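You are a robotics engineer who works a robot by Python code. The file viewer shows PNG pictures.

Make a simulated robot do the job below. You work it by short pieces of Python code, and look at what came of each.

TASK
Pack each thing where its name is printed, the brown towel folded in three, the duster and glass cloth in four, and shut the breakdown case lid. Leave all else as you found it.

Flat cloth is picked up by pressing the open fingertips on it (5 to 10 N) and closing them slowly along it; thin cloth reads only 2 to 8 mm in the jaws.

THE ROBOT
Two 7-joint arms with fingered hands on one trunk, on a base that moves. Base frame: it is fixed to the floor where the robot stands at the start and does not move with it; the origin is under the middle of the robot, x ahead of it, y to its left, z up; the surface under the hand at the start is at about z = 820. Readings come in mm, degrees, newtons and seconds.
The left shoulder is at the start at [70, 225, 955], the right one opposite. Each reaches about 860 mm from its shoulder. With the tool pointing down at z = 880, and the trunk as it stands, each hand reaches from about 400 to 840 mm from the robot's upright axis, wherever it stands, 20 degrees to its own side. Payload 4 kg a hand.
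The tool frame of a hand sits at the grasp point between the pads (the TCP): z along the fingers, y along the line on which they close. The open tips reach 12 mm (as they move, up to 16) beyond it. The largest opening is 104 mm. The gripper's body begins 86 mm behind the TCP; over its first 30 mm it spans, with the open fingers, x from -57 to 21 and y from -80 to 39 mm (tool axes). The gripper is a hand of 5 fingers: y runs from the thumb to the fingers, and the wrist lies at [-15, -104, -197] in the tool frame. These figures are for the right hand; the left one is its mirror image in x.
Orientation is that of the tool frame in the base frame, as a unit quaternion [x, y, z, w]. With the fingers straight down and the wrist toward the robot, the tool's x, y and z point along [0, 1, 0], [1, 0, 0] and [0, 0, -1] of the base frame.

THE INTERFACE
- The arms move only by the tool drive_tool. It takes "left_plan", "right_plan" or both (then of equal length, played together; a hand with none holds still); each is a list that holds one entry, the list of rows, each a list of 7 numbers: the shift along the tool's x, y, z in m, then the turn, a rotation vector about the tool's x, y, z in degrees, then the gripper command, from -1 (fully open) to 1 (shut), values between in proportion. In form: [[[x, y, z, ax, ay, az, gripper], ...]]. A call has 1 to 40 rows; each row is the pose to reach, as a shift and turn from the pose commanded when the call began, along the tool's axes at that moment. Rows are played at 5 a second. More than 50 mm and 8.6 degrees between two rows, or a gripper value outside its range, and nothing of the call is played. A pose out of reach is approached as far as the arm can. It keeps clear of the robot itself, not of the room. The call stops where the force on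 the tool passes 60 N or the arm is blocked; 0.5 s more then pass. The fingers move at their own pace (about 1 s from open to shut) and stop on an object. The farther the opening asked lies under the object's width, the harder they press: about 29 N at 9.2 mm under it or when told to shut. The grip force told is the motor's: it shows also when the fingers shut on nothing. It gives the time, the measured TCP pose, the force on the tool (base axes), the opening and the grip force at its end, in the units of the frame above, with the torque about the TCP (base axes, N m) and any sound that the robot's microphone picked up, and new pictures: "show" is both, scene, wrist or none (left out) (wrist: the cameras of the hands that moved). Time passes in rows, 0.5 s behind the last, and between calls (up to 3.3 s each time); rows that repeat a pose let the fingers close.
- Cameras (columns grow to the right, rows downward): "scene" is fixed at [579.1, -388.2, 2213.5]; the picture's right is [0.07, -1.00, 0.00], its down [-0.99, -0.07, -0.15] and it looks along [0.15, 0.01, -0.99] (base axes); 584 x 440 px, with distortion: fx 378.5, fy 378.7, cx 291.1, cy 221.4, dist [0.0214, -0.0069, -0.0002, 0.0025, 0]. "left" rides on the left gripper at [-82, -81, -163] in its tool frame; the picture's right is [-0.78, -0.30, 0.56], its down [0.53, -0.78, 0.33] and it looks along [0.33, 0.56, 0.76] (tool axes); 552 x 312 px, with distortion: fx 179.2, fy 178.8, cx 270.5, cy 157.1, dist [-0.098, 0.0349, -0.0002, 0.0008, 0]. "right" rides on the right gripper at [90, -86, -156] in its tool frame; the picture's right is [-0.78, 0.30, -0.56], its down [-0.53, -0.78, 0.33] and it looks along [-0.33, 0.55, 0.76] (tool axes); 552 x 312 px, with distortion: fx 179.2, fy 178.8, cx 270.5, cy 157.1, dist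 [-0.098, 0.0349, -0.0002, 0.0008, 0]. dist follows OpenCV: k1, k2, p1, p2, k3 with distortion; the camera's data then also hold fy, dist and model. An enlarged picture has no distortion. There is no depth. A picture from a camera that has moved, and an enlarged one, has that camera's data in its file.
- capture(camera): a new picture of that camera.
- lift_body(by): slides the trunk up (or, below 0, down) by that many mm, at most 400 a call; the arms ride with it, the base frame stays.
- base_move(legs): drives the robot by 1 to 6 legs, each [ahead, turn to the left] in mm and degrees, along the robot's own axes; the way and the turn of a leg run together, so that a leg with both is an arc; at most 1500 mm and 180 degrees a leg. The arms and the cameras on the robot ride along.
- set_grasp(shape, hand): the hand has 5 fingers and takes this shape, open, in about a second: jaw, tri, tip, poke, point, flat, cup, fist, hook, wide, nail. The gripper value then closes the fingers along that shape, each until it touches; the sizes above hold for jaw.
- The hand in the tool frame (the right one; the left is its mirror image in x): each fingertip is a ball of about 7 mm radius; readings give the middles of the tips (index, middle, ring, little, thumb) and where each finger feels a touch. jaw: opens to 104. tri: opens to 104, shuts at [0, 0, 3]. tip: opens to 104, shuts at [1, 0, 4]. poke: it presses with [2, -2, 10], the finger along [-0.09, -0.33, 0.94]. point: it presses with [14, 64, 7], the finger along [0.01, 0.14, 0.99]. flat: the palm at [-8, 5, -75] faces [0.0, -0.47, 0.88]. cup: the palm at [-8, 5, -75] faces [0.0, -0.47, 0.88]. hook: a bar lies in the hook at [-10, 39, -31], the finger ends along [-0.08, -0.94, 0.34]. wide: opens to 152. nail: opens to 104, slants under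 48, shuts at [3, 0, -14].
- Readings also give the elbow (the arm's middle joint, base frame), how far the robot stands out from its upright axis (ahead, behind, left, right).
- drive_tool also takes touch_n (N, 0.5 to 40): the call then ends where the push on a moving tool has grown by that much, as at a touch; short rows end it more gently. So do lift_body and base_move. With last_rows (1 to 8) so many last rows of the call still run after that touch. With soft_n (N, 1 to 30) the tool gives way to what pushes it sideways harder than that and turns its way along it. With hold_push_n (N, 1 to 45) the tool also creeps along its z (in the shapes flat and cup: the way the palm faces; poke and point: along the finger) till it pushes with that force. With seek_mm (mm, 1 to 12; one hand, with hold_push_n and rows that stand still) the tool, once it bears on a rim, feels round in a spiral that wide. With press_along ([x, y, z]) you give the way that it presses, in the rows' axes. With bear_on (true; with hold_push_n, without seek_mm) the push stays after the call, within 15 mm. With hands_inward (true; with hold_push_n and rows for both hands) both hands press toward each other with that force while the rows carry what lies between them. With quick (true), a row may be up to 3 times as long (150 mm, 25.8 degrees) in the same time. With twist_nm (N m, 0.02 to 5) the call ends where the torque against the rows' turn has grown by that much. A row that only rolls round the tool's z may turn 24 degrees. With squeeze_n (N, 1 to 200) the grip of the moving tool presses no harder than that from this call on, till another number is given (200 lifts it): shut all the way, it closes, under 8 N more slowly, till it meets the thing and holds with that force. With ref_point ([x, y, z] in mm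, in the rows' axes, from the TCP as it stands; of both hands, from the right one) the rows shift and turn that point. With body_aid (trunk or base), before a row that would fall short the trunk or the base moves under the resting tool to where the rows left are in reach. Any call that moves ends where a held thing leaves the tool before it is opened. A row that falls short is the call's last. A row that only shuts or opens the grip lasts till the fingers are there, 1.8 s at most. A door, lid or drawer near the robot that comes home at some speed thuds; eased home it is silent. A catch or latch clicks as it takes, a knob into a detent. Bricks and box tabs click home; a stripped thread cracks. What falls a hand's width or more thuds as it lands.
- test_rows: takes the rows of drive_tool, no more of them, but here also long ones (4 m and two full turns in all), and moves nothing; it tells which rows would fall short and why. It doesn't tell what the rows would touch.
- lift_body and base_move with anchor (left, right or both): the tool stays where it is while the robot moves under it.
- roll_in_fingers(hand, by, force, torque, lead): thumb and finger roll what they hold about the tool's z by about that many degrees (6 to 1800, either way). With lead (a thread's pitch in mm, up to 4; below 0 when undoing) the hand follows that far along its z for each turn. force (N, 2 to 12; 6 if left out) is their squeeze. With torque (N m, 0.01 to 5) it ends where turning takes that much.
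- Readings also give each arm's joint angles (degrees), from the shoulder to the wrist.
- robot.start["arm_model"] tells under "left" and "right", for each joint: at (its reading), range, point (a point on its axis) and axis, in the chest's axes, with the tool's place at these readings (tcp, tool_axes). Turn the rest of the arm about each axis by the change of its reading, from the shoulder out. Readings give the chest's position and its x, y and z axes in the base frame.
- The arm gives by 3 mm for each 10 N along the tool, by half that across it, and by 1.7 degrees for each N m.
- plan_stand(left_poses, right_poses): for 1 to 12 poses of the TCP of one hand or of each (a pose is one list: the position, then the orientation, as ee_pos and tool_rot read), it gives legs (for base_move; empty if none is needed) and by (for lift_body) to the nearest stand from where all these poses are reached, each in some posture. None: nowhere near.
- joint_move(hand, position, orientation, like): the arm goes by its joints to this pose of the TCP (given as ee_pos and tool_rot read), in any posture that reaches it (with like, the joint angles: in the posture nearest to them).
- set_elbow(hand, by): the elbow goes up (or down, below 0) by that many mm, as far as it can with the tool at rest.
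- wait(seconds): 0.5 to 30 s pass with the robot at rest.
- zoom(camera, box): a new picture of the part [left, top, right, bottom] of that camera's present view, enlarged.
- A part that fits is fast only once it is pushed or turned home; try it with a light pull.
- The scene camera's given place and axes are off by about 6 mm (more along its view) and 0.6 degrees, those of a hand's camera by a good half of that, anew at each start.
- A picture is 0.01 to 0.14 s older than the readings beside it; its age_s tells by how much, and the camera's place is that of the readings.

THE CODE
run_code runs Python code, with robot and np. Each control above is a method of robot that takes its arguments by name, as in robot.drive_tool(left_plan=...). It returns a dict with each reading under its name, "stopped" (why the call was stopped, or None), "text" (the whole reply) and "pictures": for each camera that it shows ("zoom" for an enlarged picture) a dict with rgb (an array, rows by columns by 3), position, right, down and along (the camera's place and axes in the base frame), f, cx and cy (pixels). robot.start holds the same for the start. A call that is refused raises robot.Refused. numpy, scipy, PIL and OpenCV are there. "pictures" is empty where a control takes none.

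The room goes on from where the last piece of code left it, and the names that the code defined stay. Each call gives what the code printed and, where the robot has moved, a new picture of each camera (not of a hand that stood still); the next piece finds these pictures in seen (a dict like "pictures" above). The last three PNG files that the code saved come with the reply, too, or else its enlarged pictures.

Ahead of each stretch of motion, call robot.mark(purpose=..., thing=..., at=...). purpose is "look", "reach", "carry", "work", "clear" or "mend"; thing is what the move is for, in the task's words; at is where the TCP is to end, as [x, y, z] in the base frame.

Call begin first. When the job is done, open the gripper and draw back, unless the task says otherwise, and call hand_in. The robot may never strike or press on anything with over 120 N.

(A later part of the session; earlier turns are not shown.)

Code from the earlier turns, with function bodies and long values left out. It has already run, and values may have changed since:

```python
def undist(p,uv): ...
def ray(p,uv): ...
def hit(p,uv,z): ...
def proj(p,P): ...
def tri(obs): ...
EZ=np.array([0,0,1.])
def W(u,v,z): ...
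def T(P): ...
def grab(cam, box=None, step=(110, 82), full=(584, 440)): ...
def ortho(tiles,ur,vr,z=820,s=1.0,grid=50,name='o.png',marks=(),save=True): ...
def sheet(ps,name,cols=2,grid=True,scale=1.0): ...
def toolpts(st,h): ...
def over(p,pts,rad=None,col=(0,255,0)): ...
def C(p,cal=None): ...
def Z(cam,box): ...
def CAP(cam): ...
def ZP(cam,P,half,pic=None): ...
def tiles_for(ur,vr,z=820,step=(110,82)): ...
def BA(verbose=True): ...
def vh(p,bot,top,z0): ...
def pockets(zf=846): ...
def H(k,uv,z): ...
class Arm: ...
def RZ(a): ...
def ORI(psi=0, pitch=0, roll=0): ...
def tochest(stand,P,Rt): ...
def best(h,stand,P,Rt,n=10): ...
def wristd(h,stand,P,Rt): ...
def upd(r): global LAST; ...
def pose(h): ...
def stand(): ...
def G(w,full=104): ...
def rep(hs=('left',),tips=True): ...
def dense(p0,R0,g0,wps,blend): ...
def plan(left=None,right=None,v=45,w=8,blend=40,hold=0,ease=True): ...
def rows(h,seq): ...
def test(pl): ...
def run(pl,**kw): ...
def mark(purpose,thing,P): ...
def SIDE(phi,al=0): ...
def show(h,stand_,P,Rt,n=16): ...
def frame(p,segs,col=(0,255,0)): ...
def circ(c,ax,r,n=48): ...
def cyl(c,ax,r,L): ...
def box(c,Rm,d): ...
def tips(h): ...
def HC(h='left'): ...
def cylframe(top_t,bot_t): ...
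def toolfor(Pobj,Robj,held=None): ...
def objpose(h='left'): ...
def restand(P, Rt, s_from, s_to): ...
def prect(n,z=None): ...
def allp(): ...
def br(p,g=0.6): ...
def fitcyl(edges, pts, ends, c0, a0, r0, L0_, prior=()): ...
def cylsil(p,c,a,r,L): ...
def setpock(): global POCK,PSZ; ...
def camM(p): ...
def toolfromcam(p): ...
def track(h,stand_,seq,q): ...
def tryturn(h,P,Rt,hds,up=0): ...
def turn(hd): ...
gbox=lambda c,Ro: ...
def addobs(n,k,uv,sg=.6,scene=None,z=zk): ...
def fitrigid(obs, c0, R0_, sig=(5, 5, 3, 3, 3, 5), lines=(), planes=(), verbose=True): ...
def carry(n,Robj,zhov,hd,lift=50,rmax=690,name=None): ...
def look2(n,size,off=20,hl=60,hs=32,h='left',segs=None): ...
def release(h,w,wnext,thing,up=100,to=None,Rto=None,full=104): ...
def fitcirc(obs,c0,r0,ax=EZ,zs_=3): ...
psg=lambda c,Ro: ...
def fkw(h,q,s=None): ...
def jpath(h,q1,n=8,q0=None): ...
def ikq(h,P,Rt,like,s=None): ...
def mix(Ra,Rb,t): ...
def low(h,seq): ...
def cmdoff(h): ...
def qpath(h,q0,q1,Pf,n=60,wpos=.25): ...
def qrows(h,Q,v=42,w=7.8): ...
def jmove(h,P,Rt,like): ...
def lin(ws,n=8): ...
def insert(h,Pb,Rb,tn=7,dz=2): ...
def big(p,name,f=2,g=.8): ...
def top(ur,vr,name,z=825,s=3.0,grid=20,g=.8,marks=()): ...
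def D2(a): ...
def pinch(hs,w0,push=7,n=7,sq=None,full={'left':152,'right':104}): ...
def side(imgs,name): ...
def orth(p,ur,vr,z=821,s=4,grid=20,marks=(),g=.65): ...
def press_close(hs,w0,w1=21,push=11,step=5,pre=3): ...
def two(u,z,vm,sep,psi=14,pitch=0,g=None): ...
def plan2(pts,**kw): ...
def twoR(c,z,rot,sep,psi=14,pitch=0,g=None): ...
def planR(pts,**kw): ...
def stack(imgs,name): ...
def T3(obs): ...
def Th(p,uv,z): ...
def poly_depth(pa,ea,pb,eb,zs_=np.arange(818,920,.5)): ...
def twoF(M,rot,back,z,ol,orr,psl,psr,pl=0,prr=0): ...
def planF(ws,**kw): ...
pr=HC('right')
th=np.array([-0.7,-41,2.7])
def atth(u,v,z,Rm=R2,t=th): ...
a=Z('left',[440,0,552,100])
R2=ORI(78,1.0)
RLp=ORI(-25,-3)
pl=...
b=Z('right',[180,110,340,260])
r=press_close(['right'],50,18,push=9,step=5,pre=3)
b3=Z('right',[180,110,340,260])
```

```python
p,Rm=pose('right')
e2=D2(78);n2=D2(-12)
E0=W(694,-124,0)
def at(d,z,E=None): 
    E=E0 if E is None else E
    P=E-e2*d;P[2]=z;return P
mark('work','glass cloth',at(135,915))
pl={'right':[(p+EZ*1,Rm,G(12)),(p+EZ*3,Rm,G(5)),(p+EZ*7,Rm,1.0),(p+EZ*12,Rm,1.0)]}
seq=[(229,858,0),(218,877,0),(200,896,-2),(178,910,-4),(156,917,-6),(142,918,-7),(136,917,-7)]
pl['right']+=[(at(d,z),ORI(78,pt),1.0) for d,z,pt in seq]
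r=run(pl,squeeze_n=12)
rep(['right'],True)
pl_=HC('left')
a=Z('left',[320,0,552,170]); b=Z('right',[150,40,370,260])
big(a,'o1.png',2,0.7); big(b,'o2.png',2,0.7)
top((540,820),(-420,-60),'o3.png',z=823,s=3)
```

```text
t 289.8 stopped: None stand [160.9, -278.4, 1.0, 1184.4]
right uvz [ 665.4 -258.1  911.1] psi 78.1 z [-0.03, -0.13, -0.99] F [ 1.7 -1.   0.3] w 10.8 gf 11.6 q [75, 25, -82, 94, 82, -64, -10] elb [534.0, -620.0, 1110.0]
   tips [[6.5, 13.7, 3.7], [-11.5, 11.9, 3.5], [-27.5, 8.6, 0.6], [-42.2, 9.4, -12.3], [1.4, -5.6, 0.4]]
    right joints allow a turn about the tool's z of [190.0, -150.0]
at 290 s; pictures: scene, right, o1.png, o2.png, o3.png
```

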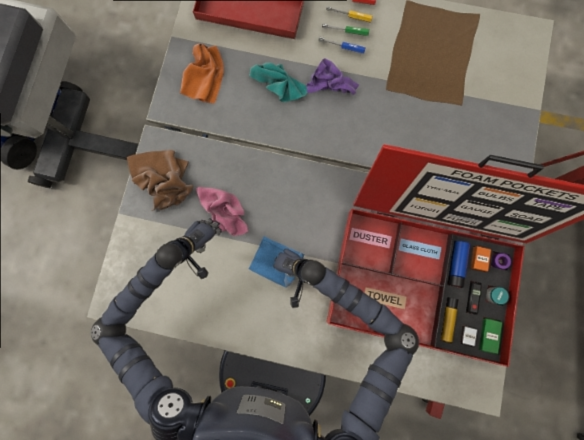

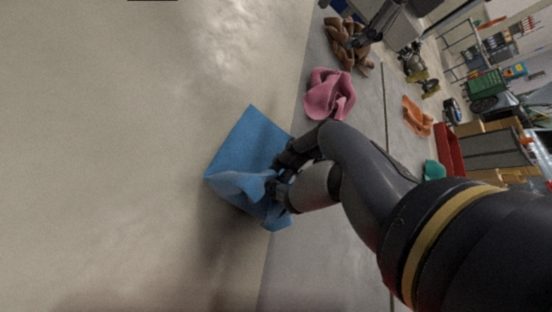

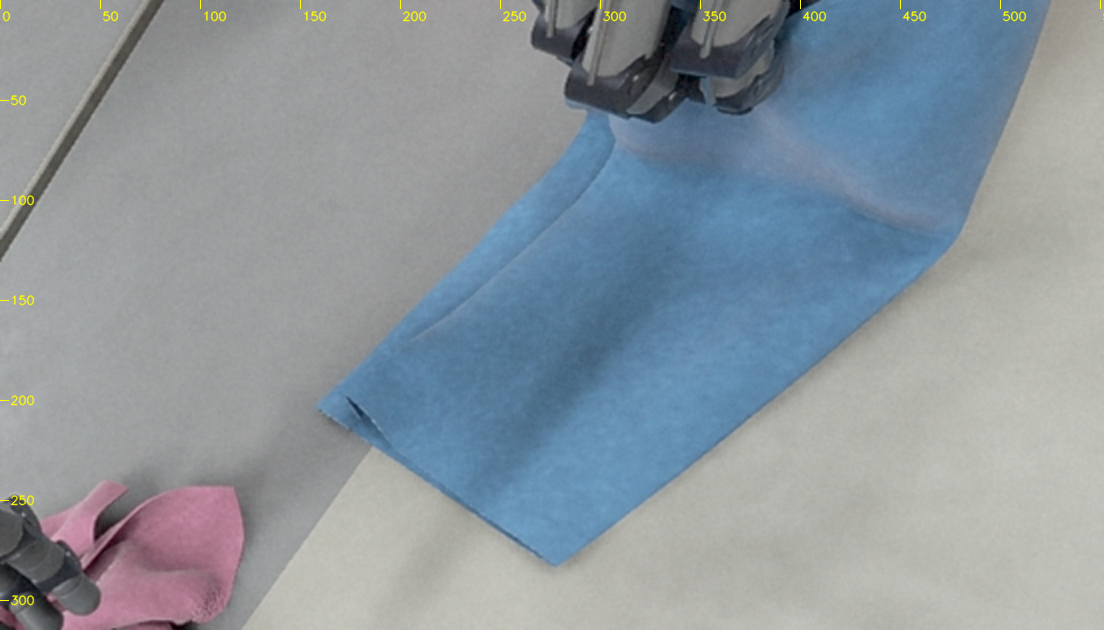

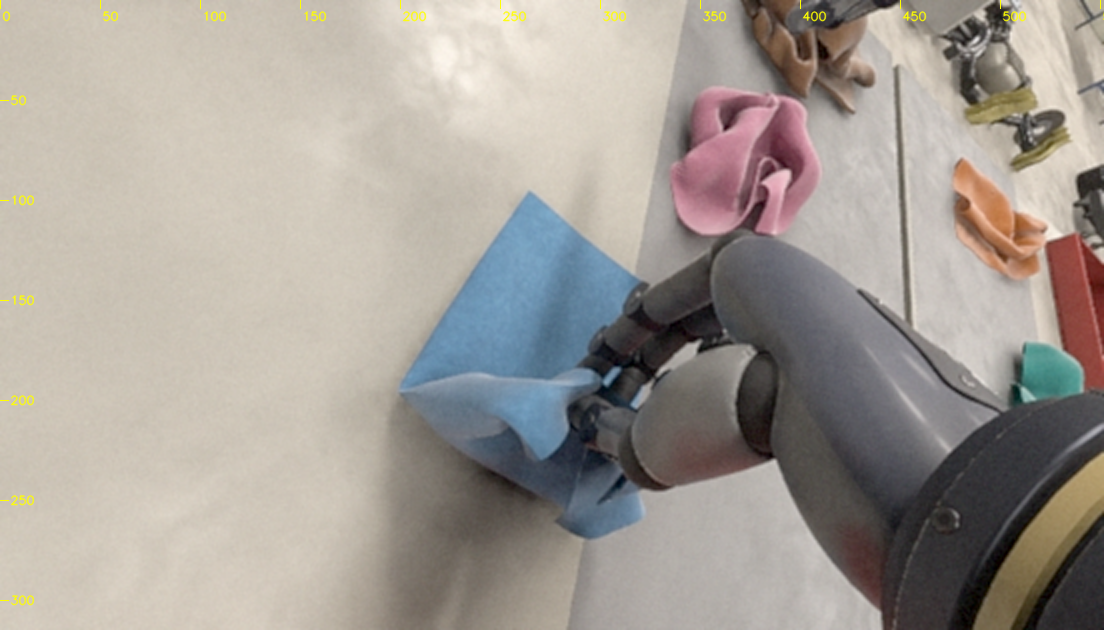

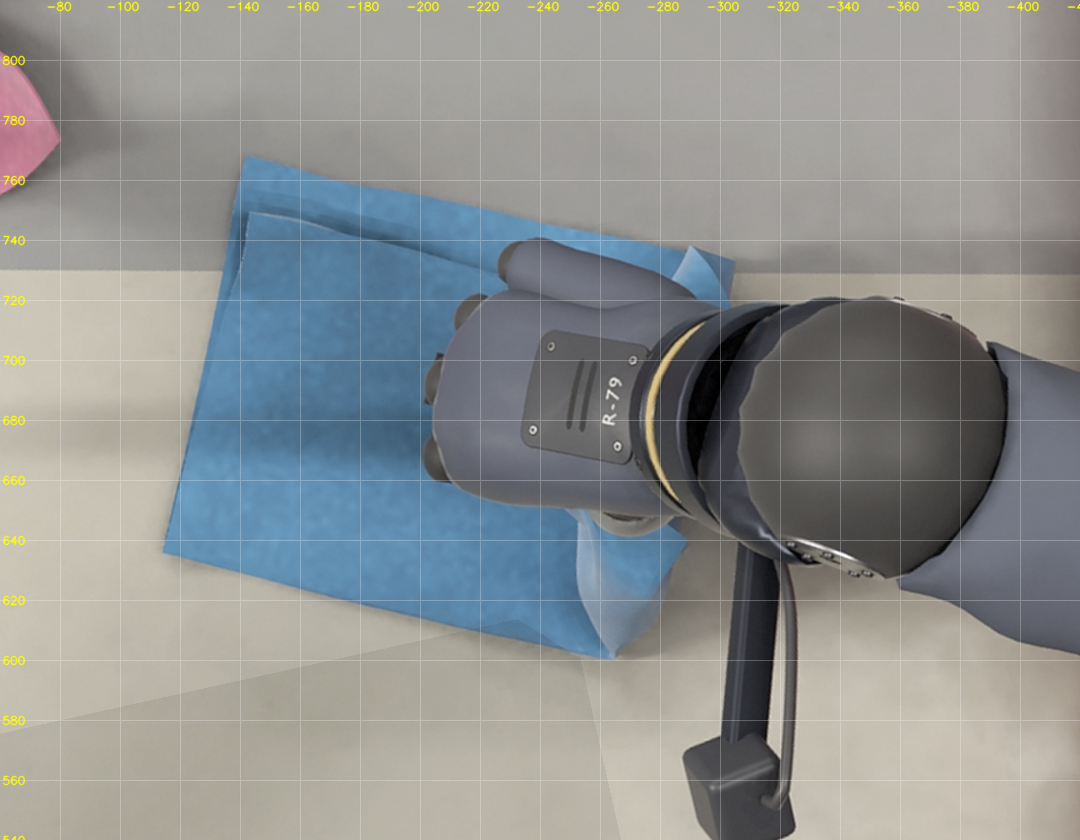

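```python
E0=W(694,-126,0)
mark('work','glass cloth',at(42,852))
pl=plan(right=[(at(100,906),ORI(78,-14),None),(at(66,880),ORI(78,-23),None),(at(42,852),ORI(78,-30),None)],v=20,blend=20)
r=test(pl)
assert 'every row' in r['text']
run(pl)
rep(['right'],True)
a=Z('left',[320,20,520,170]); b=Z('right',[150,60,370,280])
big(a,'o1.png',2,0.7); big(b,'o2.png',2,0.7)
top((560,820),(-340,-60),'o3.png',z=823,s=3)
```

```text
7 rows: every row is in reach
right fingertips at the last pose, as now bent (base frame): [[646.0, -265.0, 841.0], [662.0, -271.0, 843.0], [677.0, -280.0, 846.0], [694.0, -277.0, 857.0], [646.0, -280.0, 853.0]]
t 291.7 stopped: None stand [160.9, -278.2, 1.0, 1184.4]
right uvz [ 684.1 -166.8  851.3] psi 78.4 z [-0.1, -0.49, -0.86] F [ 2.3 -1.8  2.3] w 10.8 gf 12.3 q [77, -8, -90, 54, 80, -77, -14] elb [549.0, -430.0, 1112.0]
   tips [[6.5, 13.7, 3.7], [-11.5, 11.9, 3.5], [-27.5, 8.6, 0.6], [-42.2, 9.4, -12.3], [1.4, -5.6, 0.4]]
    right joints allow a turn about the tool's z of [80.0, -20.0]
at 292 s; pictures: scene, right, o1.png, o2.png, o3.png
```

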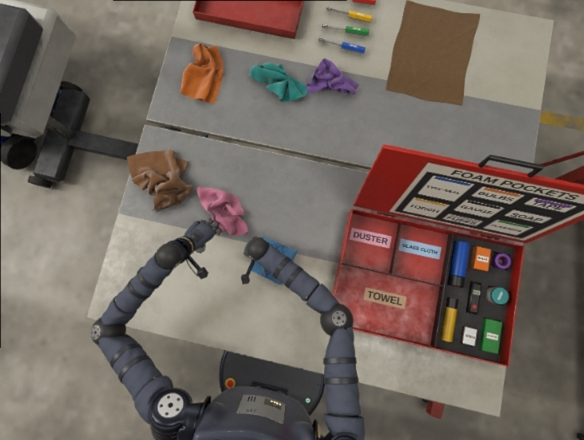

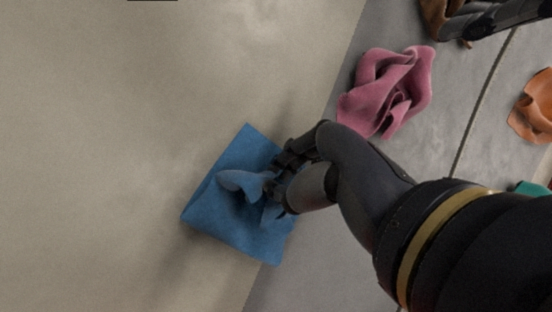

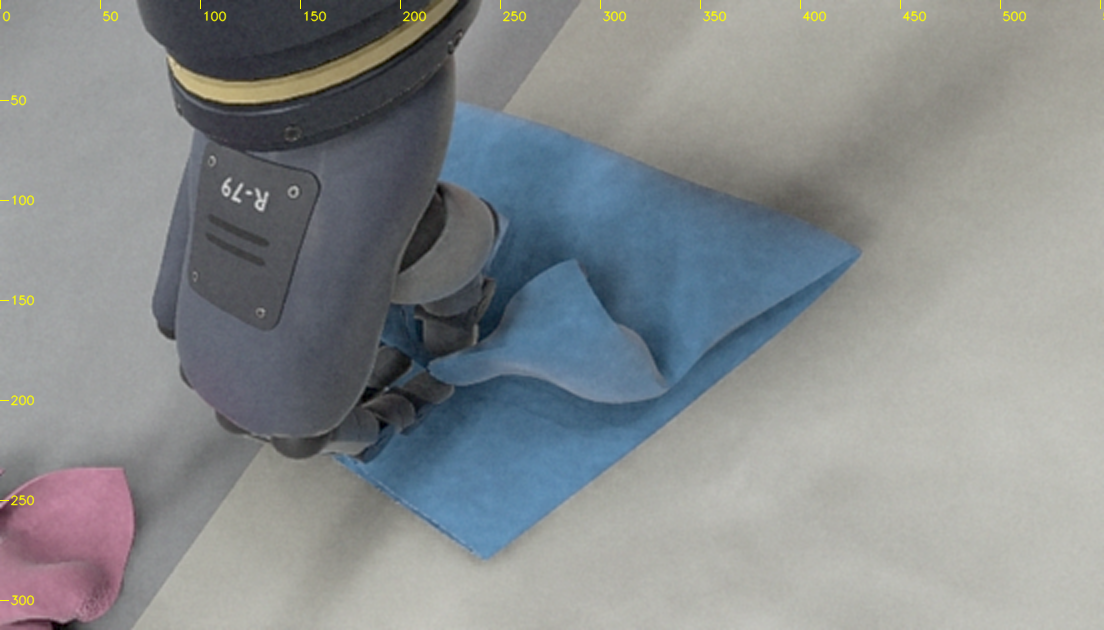

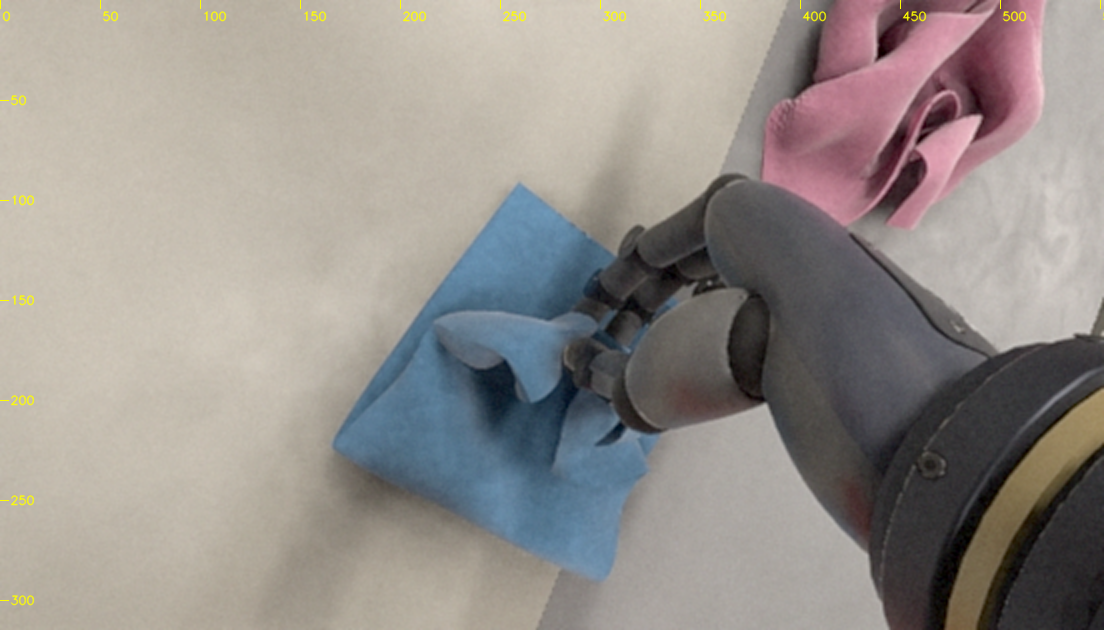

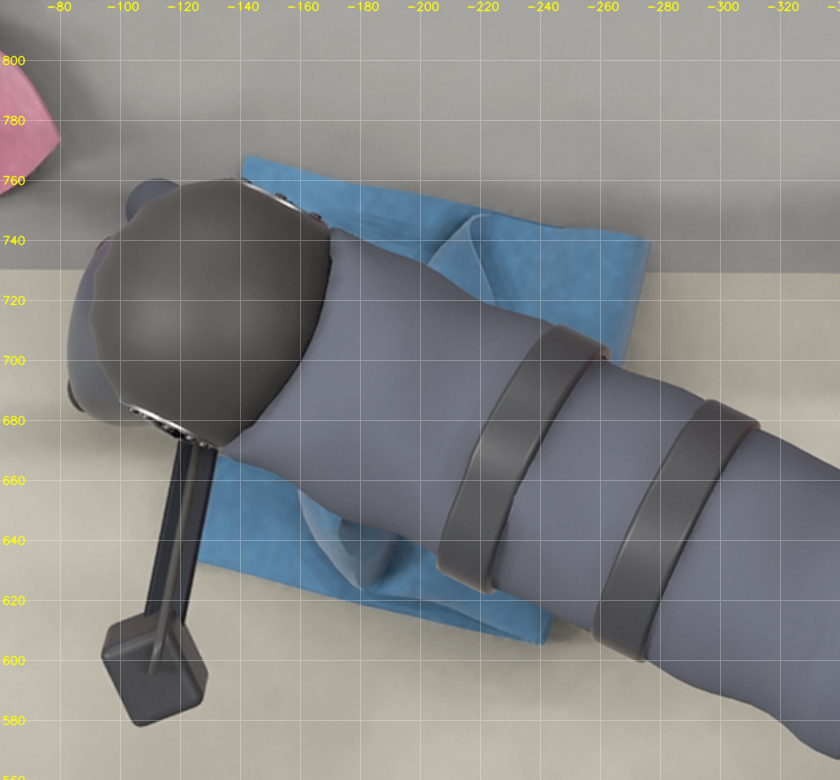

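```python
p,Rm=pose('right')
mark('work','glass cloth',at(36,856))
pl={'right':[(at(41,853),ORI(78,-29),G(22)),(at(39,855),ORI(78,-26),G(36)),(at(37,856),ORI(78,-21),G(48)),(at(36,856),ORI(78,-16),G(52))]}
r=run(pl)
rep(['right'],True)
a=Z('left',[320,20,520,170]); b=Z('right',[150,60,370,280])
big(a,'o1.png',2,0.7); big(b,'o2.png',2,0.7)
```

```text
t 292.9 stopped: None stand [160.9, -278.4, 1.0, 1184.8]
right uvz [ 686.9 -161.9  856.5] psi 77.9 z [-0.06, -0.27, -0.96] F [1.  0.2 0.8] w 48.7 gf 0.1 q [75, 2, -87, 68, 79, -66, -12] elb [554.0, -486.0, 1100.0]
   tips [[6.5, 33.1, 3.6], [-11.8, 33.7, 3.9], [-26.9, 33.0, 0.0], [-43.1, 34.1, -11.9], [-0.2, -33.6, 2.7]]
    right joints allow a turn about the tool's z of [100.0, -40.0]
at 293 s; pictures: scene, right, o1.png, o2.png
```

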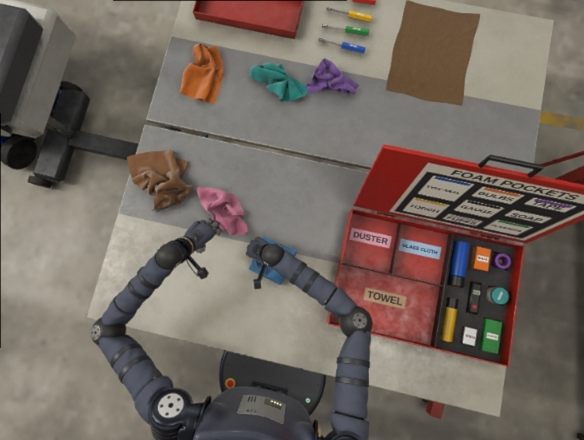

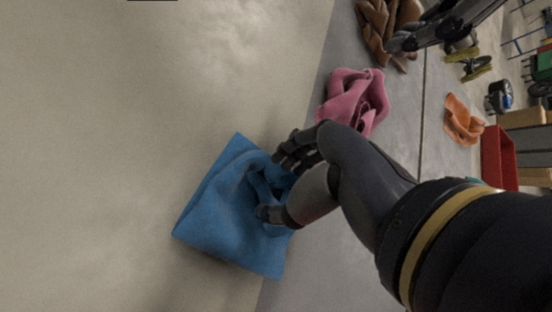

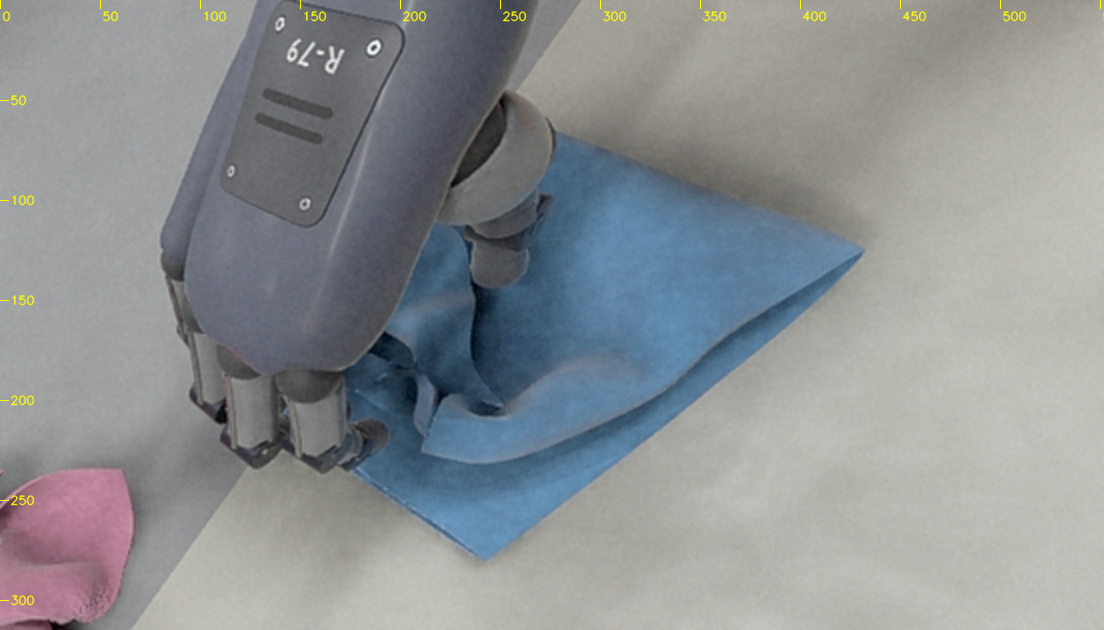

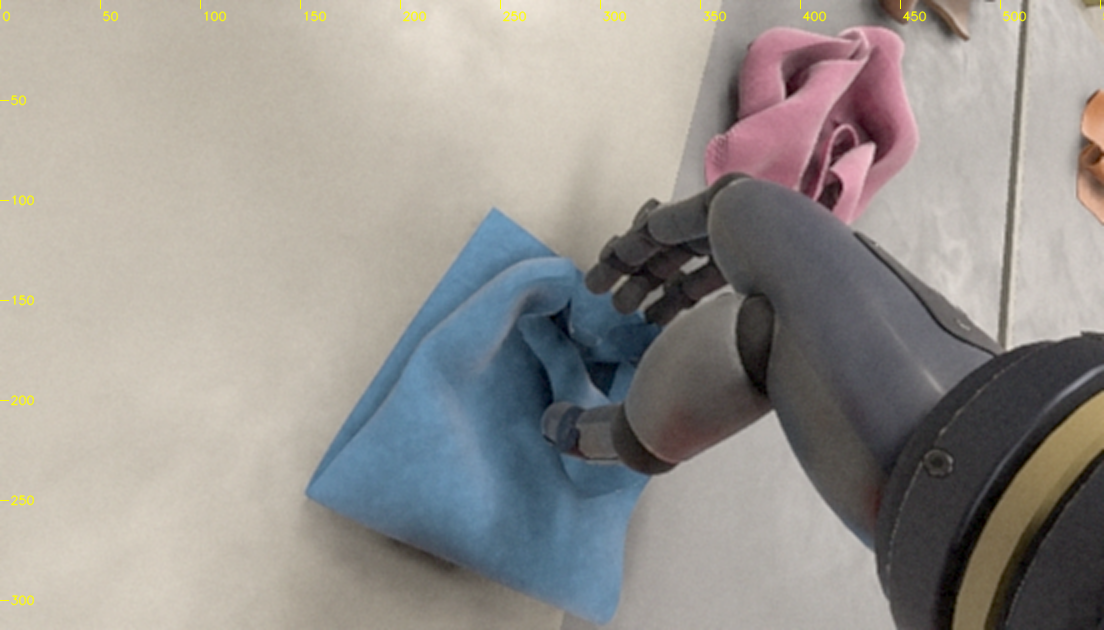

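```python
a=Z('left',[365,65,445,135]); b=Z('right',[235,150,315,245])
big(a,'o1.png',2,0.6); big(b,'o2.png',2,0.6)
top((600,800),(-300,-100),'o3.png',z=830,s=5)
```

```text
at 293 s; pictures: o1.png, o2.png, o3.png
```

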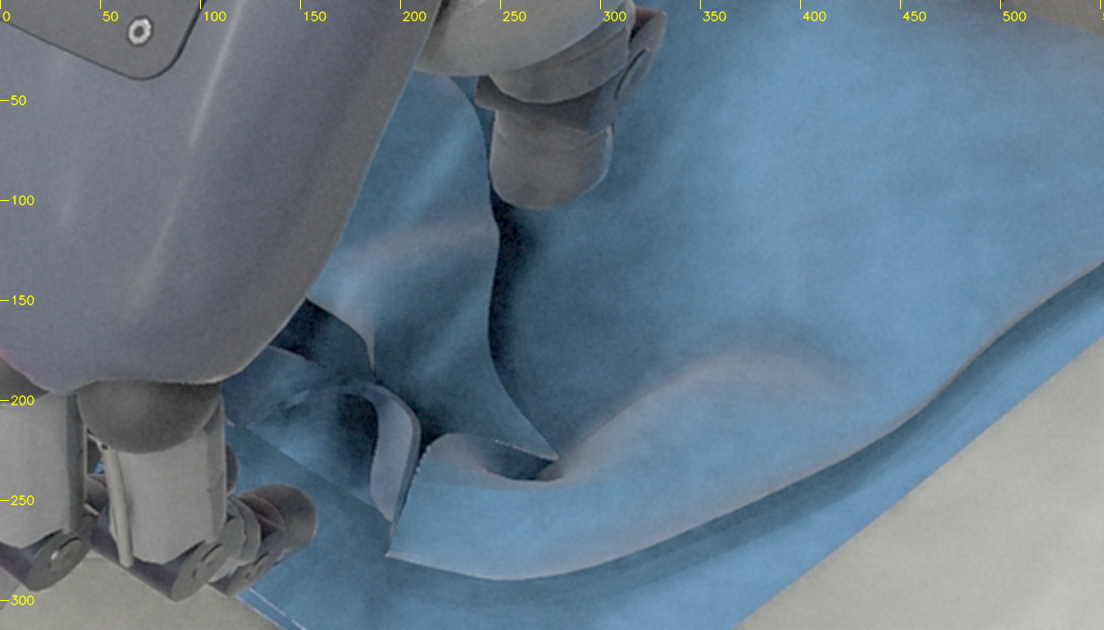

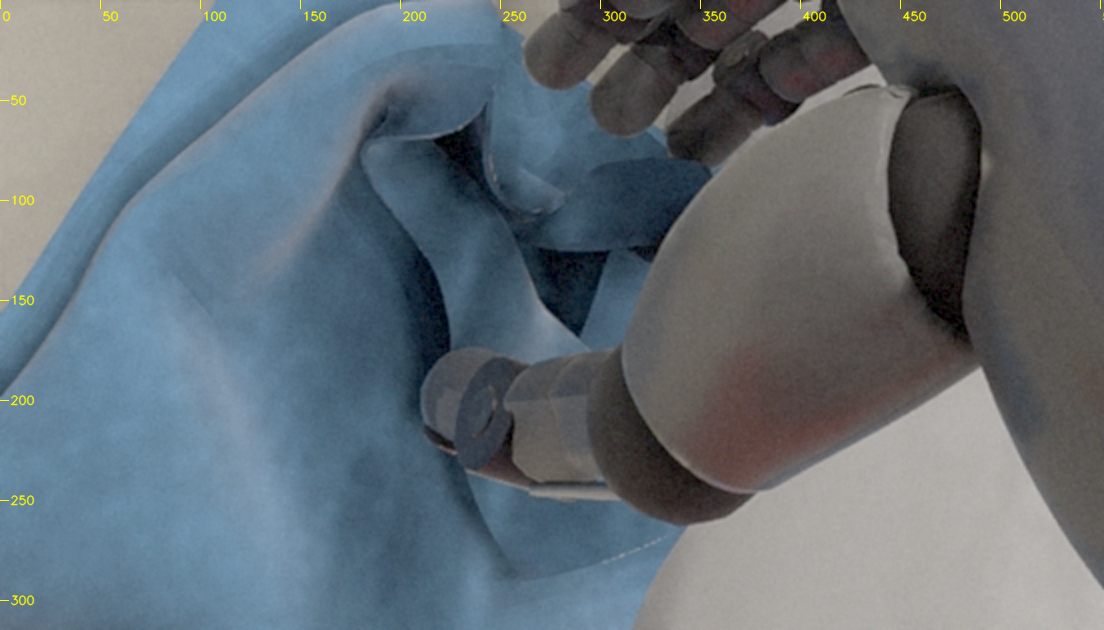

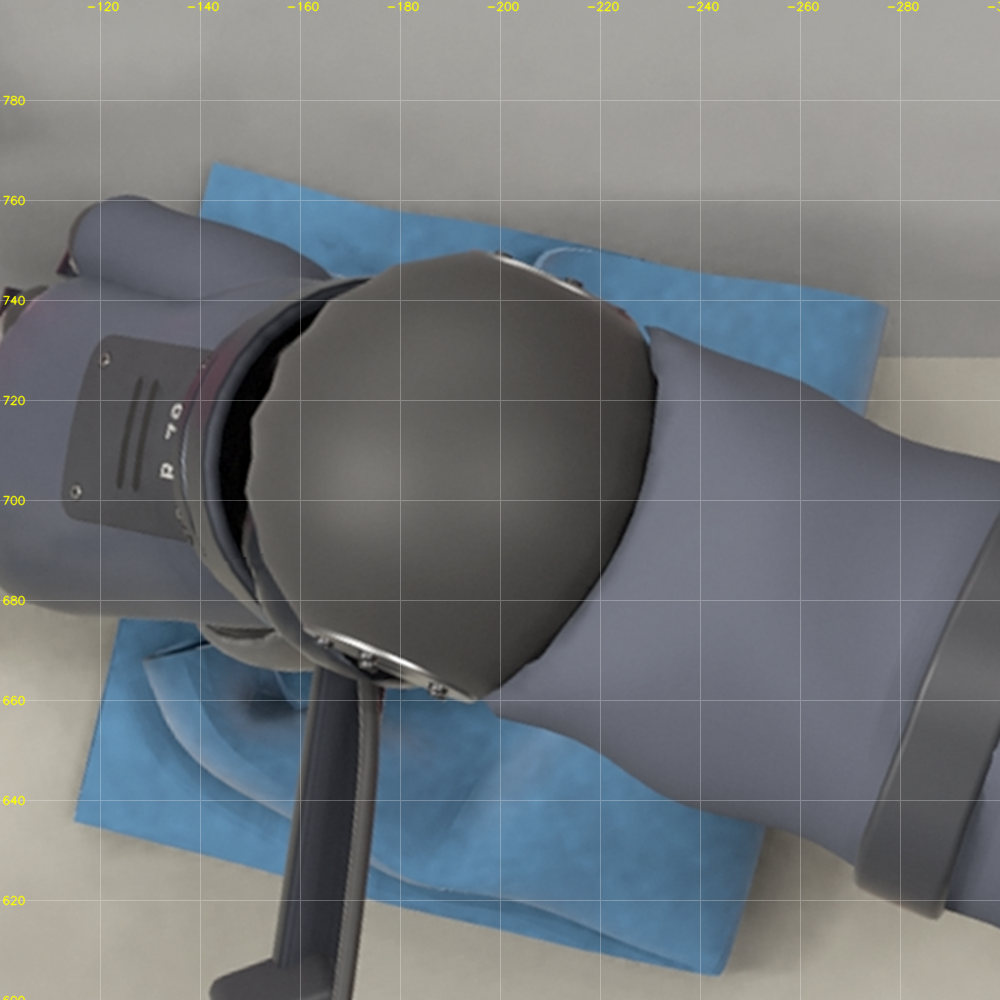

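```python
print('cuff near end',T3([(a,(277,229)),(b,(181,75))]))
print('fold corner',T3([(a,(193,277)),(b,(246,5))]))
print('cuff tip',Th(b,(256,290),828),Th(b,(256,290),836))
ea=[(277,229),(262,212),(248,188),(244,160),(248,130),(248,112),(245,90),(241,60),(232,43),(222,38)]
eb=[(181,75),(186,92),(200,110),(215,130),(224,160),(228,200),(233,238),(245,265),(256,290)]
poly_depth(a,ea,b,eb,np.arange(820,875,.5))
for uv in [(300,281),(340,265)]: print(Th(b,uv,830),Th(b,uv,838))
print('inner edge')
print(T3([(a,(185,185)),(b,(255,110))]))
```

```text
cuff near end (array([ 658.5, -160.2,  841. ]), array([0.3, 0.3]))
fold corner (array([ 668.4, -130.9,  854. ]), array([0.5, 0.5]))
cuff tip [ 717.8 -227.7  828. ] [ 713. -226.  836.]
(277, 229) [ 659.  -160.8  840. ] 0.2
(262, 212) [ 666.8 -166.7  836. ] 0.2
(248, 188) [ 674.5 -172.3  838. ] 0.4
(244, 160) [ 680.3 -179.8  841. ] 0.2
(248, 130) [ 684.4 -188.9  843.5] 0.3
(248, 112) [ 688.4 -196.   842. ] 0.2
(245, 90) [ 695. -206.  838.] 0.2
(241, 60) [ 702.  -215.6  839.5] 0.1
(232, 43) [ 708.9 -222.3  838. ] 0.3
(222, 38) [ 714.8 -226.7  833.5] 0.7
[ 735.1 -221.   830. ] [ 729.7 -219.5  838. ]
[ 752.5 -211.8  830. ] [ 746.3 -210.7  838. ]
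inner edge
(array([ 689.8, -164. ,  843.3]), array([1., 1.]))
at 293 s; pictures: none, as the robot has not moved
```

```python
R2=ORI(76,1.0)
Pp=W(667,-242.5,0)
def zz(P,z): P=P.copy();P[2]=z;return P
mark('reach','glass cloth',zz(Pp,835))
p,Rm=pose('right')
pl=plan(right=[(p+EZ*32,ORI(78,-10),G(48)),(zz(Pp,885),R2,G(36)),(zz(Pp,839),R2,G(36))],v=[22,35,18],blend=14)
r=test(pl)
assert 'every row' in r['text']
run(pl)
rep(['right'],True)
a=Z('left',[340,30,480,160]);b=Z('right',[180,110,340,260])
big(a,'o1.png',2,0.6);big(b,'o2.png',2,0.6)
top((600,800),(-300,-100),'o3.png',z=830,s=5)
```

```text
8 rows: every row is in reach
right fingertips at the last pose, as now bent (base frame): [[627.0, -314.0, 835.0], [642.0, -321.0, 835.0], [658.0, -327.0, 839.0], [672.0, -332.0, 851.0], [606.0, -378.0, 835.0]]
t 294.8 stopped: None stand [160.9, -278.4, 1.0, 1184.4]
right uvz [ 667.3 -242.   838.2] psi 76.0 z [0.0, 0.02, -1.0] F [ 0.9 -1.   1.7] w 35.3 gf 0.1 q [65, 26, -83, 92, 76, -49, -13] elb [513.0, -626.0, 1058.0]
   tips [[6.3, 25.4, 3.8], [-10.6, 25.1, 4.6], [-28.4, 25.4, -1.0], [-42.9, 28.5, -12.9], [-0.6, -25.0, 2.7]]
    right joints allow a turn about the tool's z of [180.0, -150.0]
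at 295 s; pictures: scene, right, o1.png, o2.png, o3.png
```

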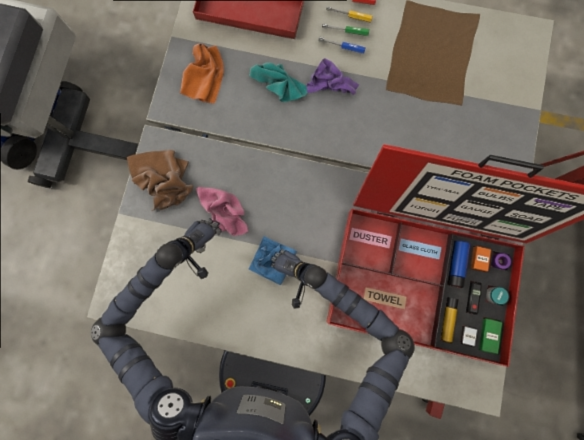

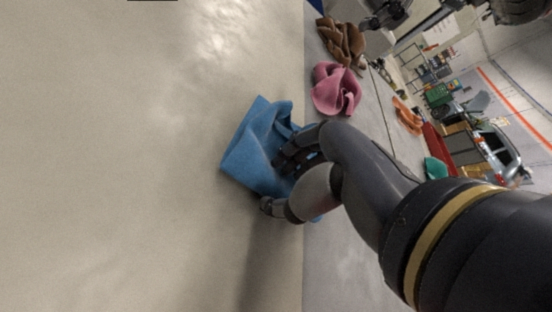

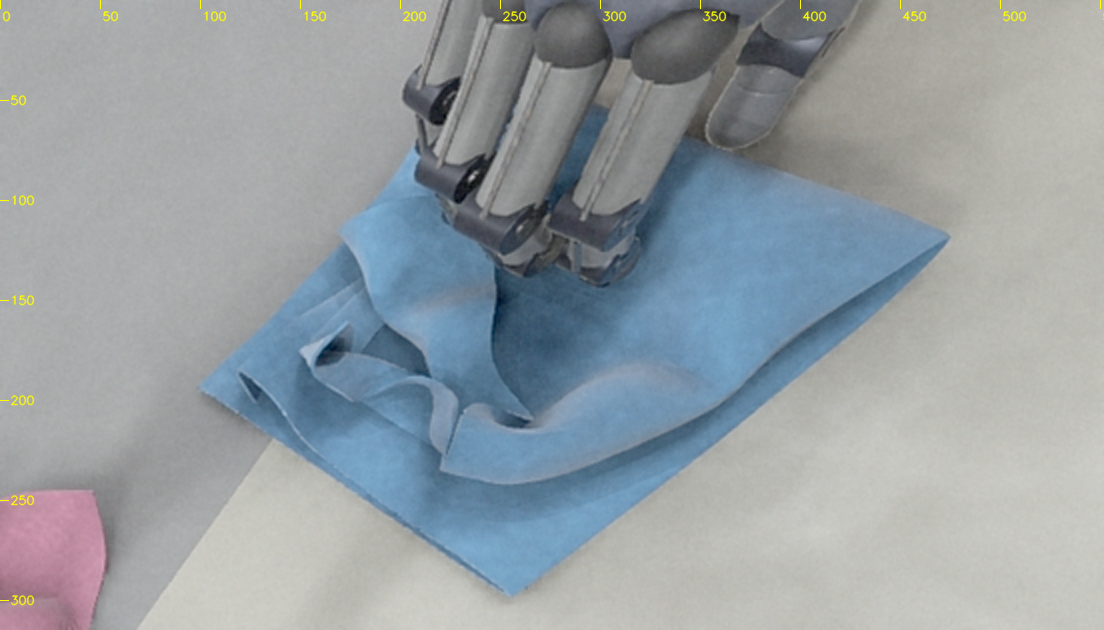

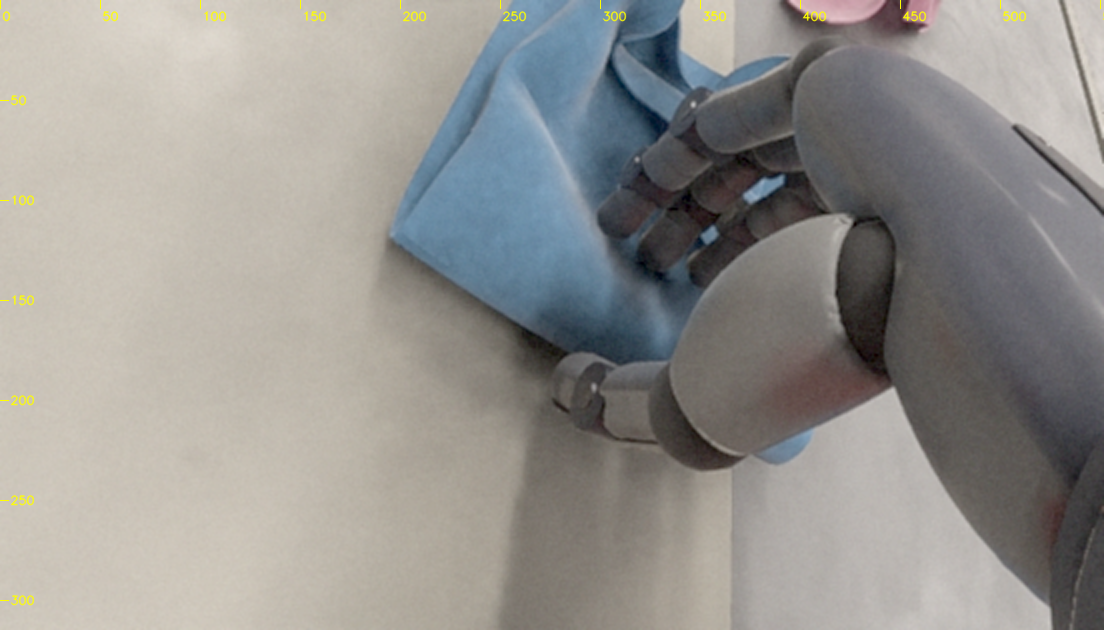

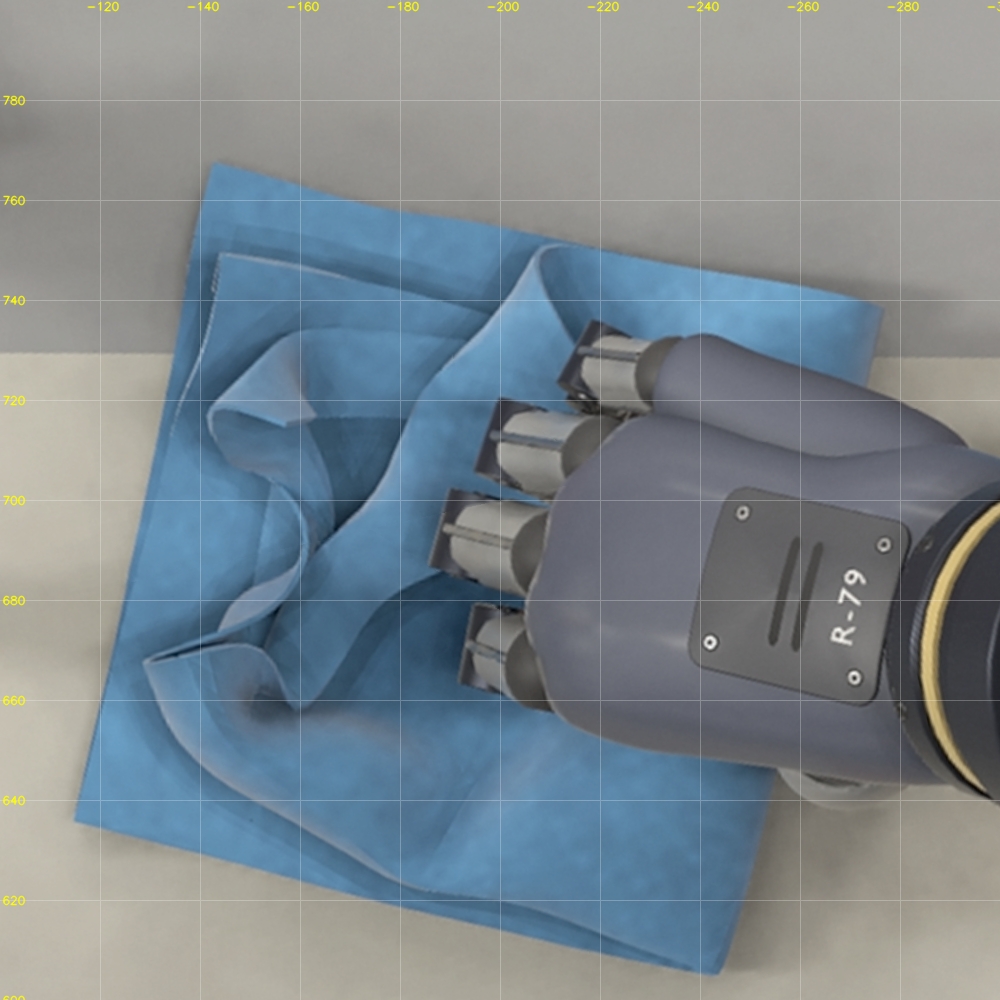

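```python
r=press_close(['right'],36,18,push=8,step=4.5,pre=3)
rep(['right'],True)
b=Z('right',[180,110,340,260])
big(b,'o1.png',2,0.6)
p,Rm=pose('right')
mark('carry','glass cloth',p+EZ*60)
pl={'right':[(p+EZ*1,Rm,G(12)),(p+EZ*3,Rm,G(5)),(p+EZ*7,Rm,1.0),(p+EZ*12,Rm,1.0),(p+EZ*26,Rm,1.0),(p+EZ*45+e2*4,Rm,1.0),(p+EZ*62+e2*10,Rm,1.0)]}
r=run(pl,squeeze_n=12)
rep(['right'],True)
a=Z('left',[340,0,500,160]);b=Z('right',[160,80,340,260])
big(a,'o2.png',2,0.6);big(b,'o3.png',2,0.6)
```

```text
t 297.4 stopped: None stand [160.3, -278.2, 1.0, 1184.4]
right uvz [ 667.1 -239.7  831.9] psi 76.0 z [0.01, 0.03, -1.0] F [1.4 0.4 7.5] w 19.5 gf 7.9 q [64, 26, -83, 92, 75, -48, -14] elb [512.0, -626.0, 1054.0]
   tips [[4.8, 13.3, 1.6], [-11.3, 15.6, 2.9], [-27.7, 14.4, 0.5], [-43.6, 14.5, -12.5], [0.0, -5.0, -0.5]]
    left_mean force [0.75, -2.25, 1.33]
    right_mean force [0.94, 0.22, 4.66]
    right joints allow a turn about the tool's z of [180.0, -150.0]
t 299.6 stopped: None stand [160.8, -278.1, 1.0, 1184.4]
right uvz [ 669.2 -231.4  890.5] psi 76.0 z [0.0, 0.02, -1.0] F [ 1.5 -0.4  0.4] w 10.8 gf 12.5 q [69, 26, -80, 95, 77, -54, -10] elb [524.0, -621.0, 1079.0]
   tips [[5.9, 12.5, 3.3], [-10.5, 11.0, 2.9], [-28.2, 9.4, 1.4], [-43.3, 9.6, -13.1], [0.1, -3.5, -0.2]]
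    right joints allow a turn about the tool's z of [180.0, -150.0]
at 300 s; pictures: scene, right, o1.png, o2.png, o3.png
```

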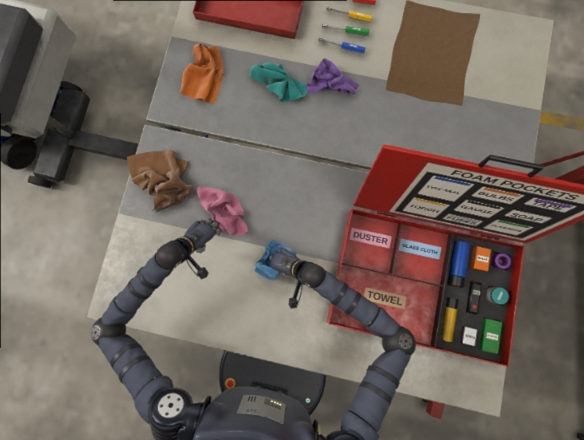

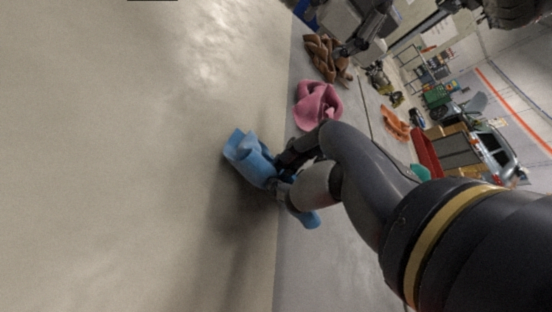

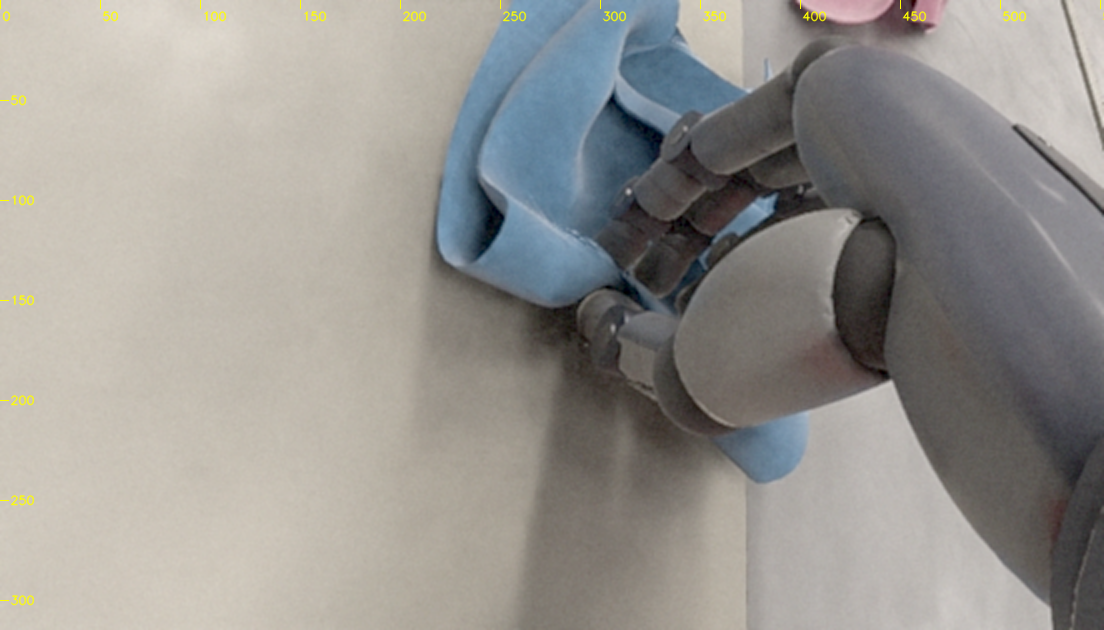

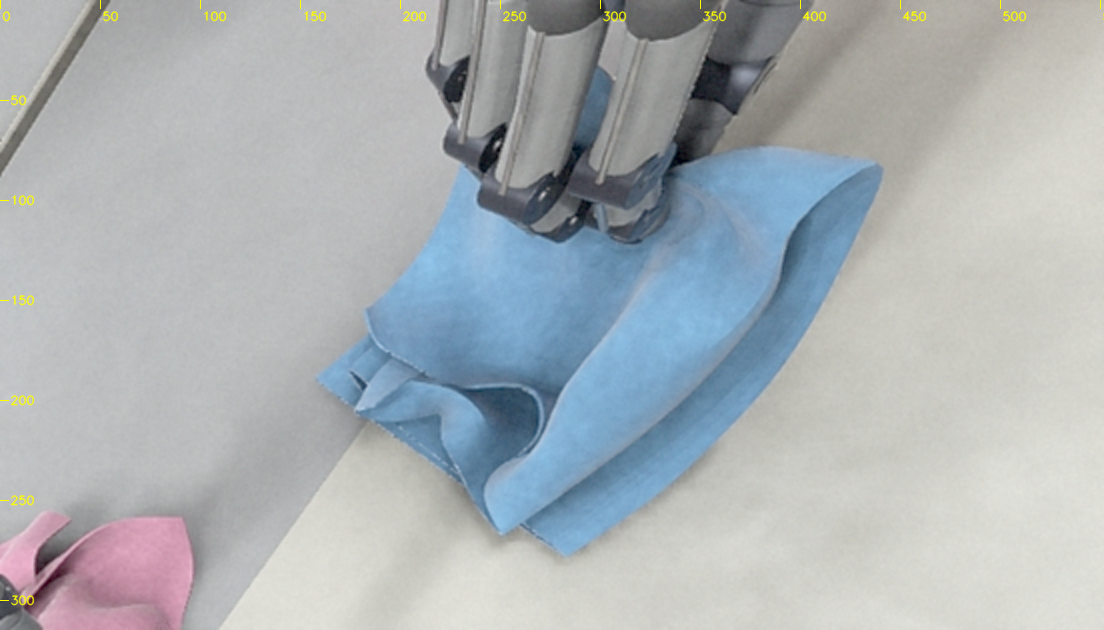

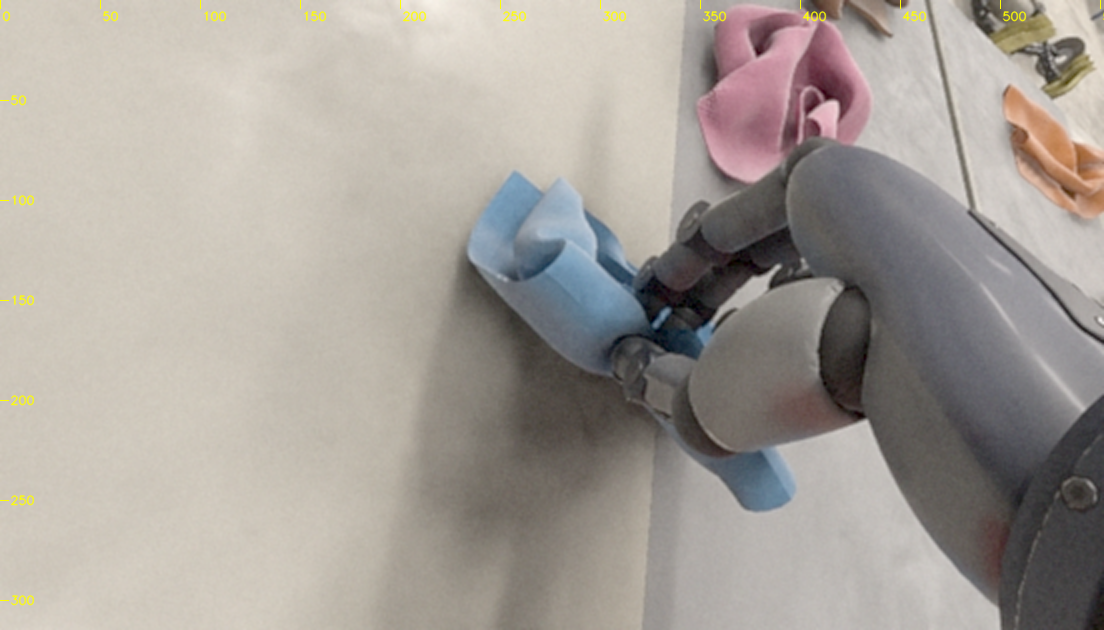

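```python
mark('carry','glass cloth',W(700,-290,1030))
pl=plan(right=[(W(676,-222,955),ORI(74,2),None),(W(700,-290,1030),ORI(55,4),None)],v=35,blend=30)
r=test(pl)
assert 'every row' in r['text']
run(pl)
rep(['right'],True)
pl_=HC('left')
a=ZP('left',pose('right')[0]-EZ*70,70);b=Z('right',[160,80,340,260])
big(a,'o2.png',2,0.6);big(b,'o3.png',2,0.6);big(pl_,'o1.png',2,0.7)
```

```text
6 rows: every row is in reach
right fingertips at the last pose, as now bent (base frame): [[649.0, -386.0, 1027.0], [659.0, -398.0, 1027.0], [671.0, -412.0, 1029.0], [682.0, -423.0, 1043.0], [641.0, -401.0, 1029.0]]
t 301.5 stopped: None stand [160.9, -278.4, 1.0, 1184.6]
right uvz [ 700.8 -290.4 1030.3] psi 54.7 z [0.04, 0.06, -1.0] F [-0.1  0.4 -0.6] w 10.8 gf 12.1 q [81, 34, -72, 104, 76, -64, 15] elb [518.0, -669.0, 1148.0]
   tips [[5.9, 12.5, 3.3], [-10.5, 11.0, 2.9], [-28.5, 7.5, 1.5], [-43.3, 9.6, -13.1], [0.1, -3.5, -0.2]]
    right joints allow a turn about the tool's z of [170.0, -170.0]
at 302 s; pictures: scene, right, o2.png, o3.png, o1.png
```

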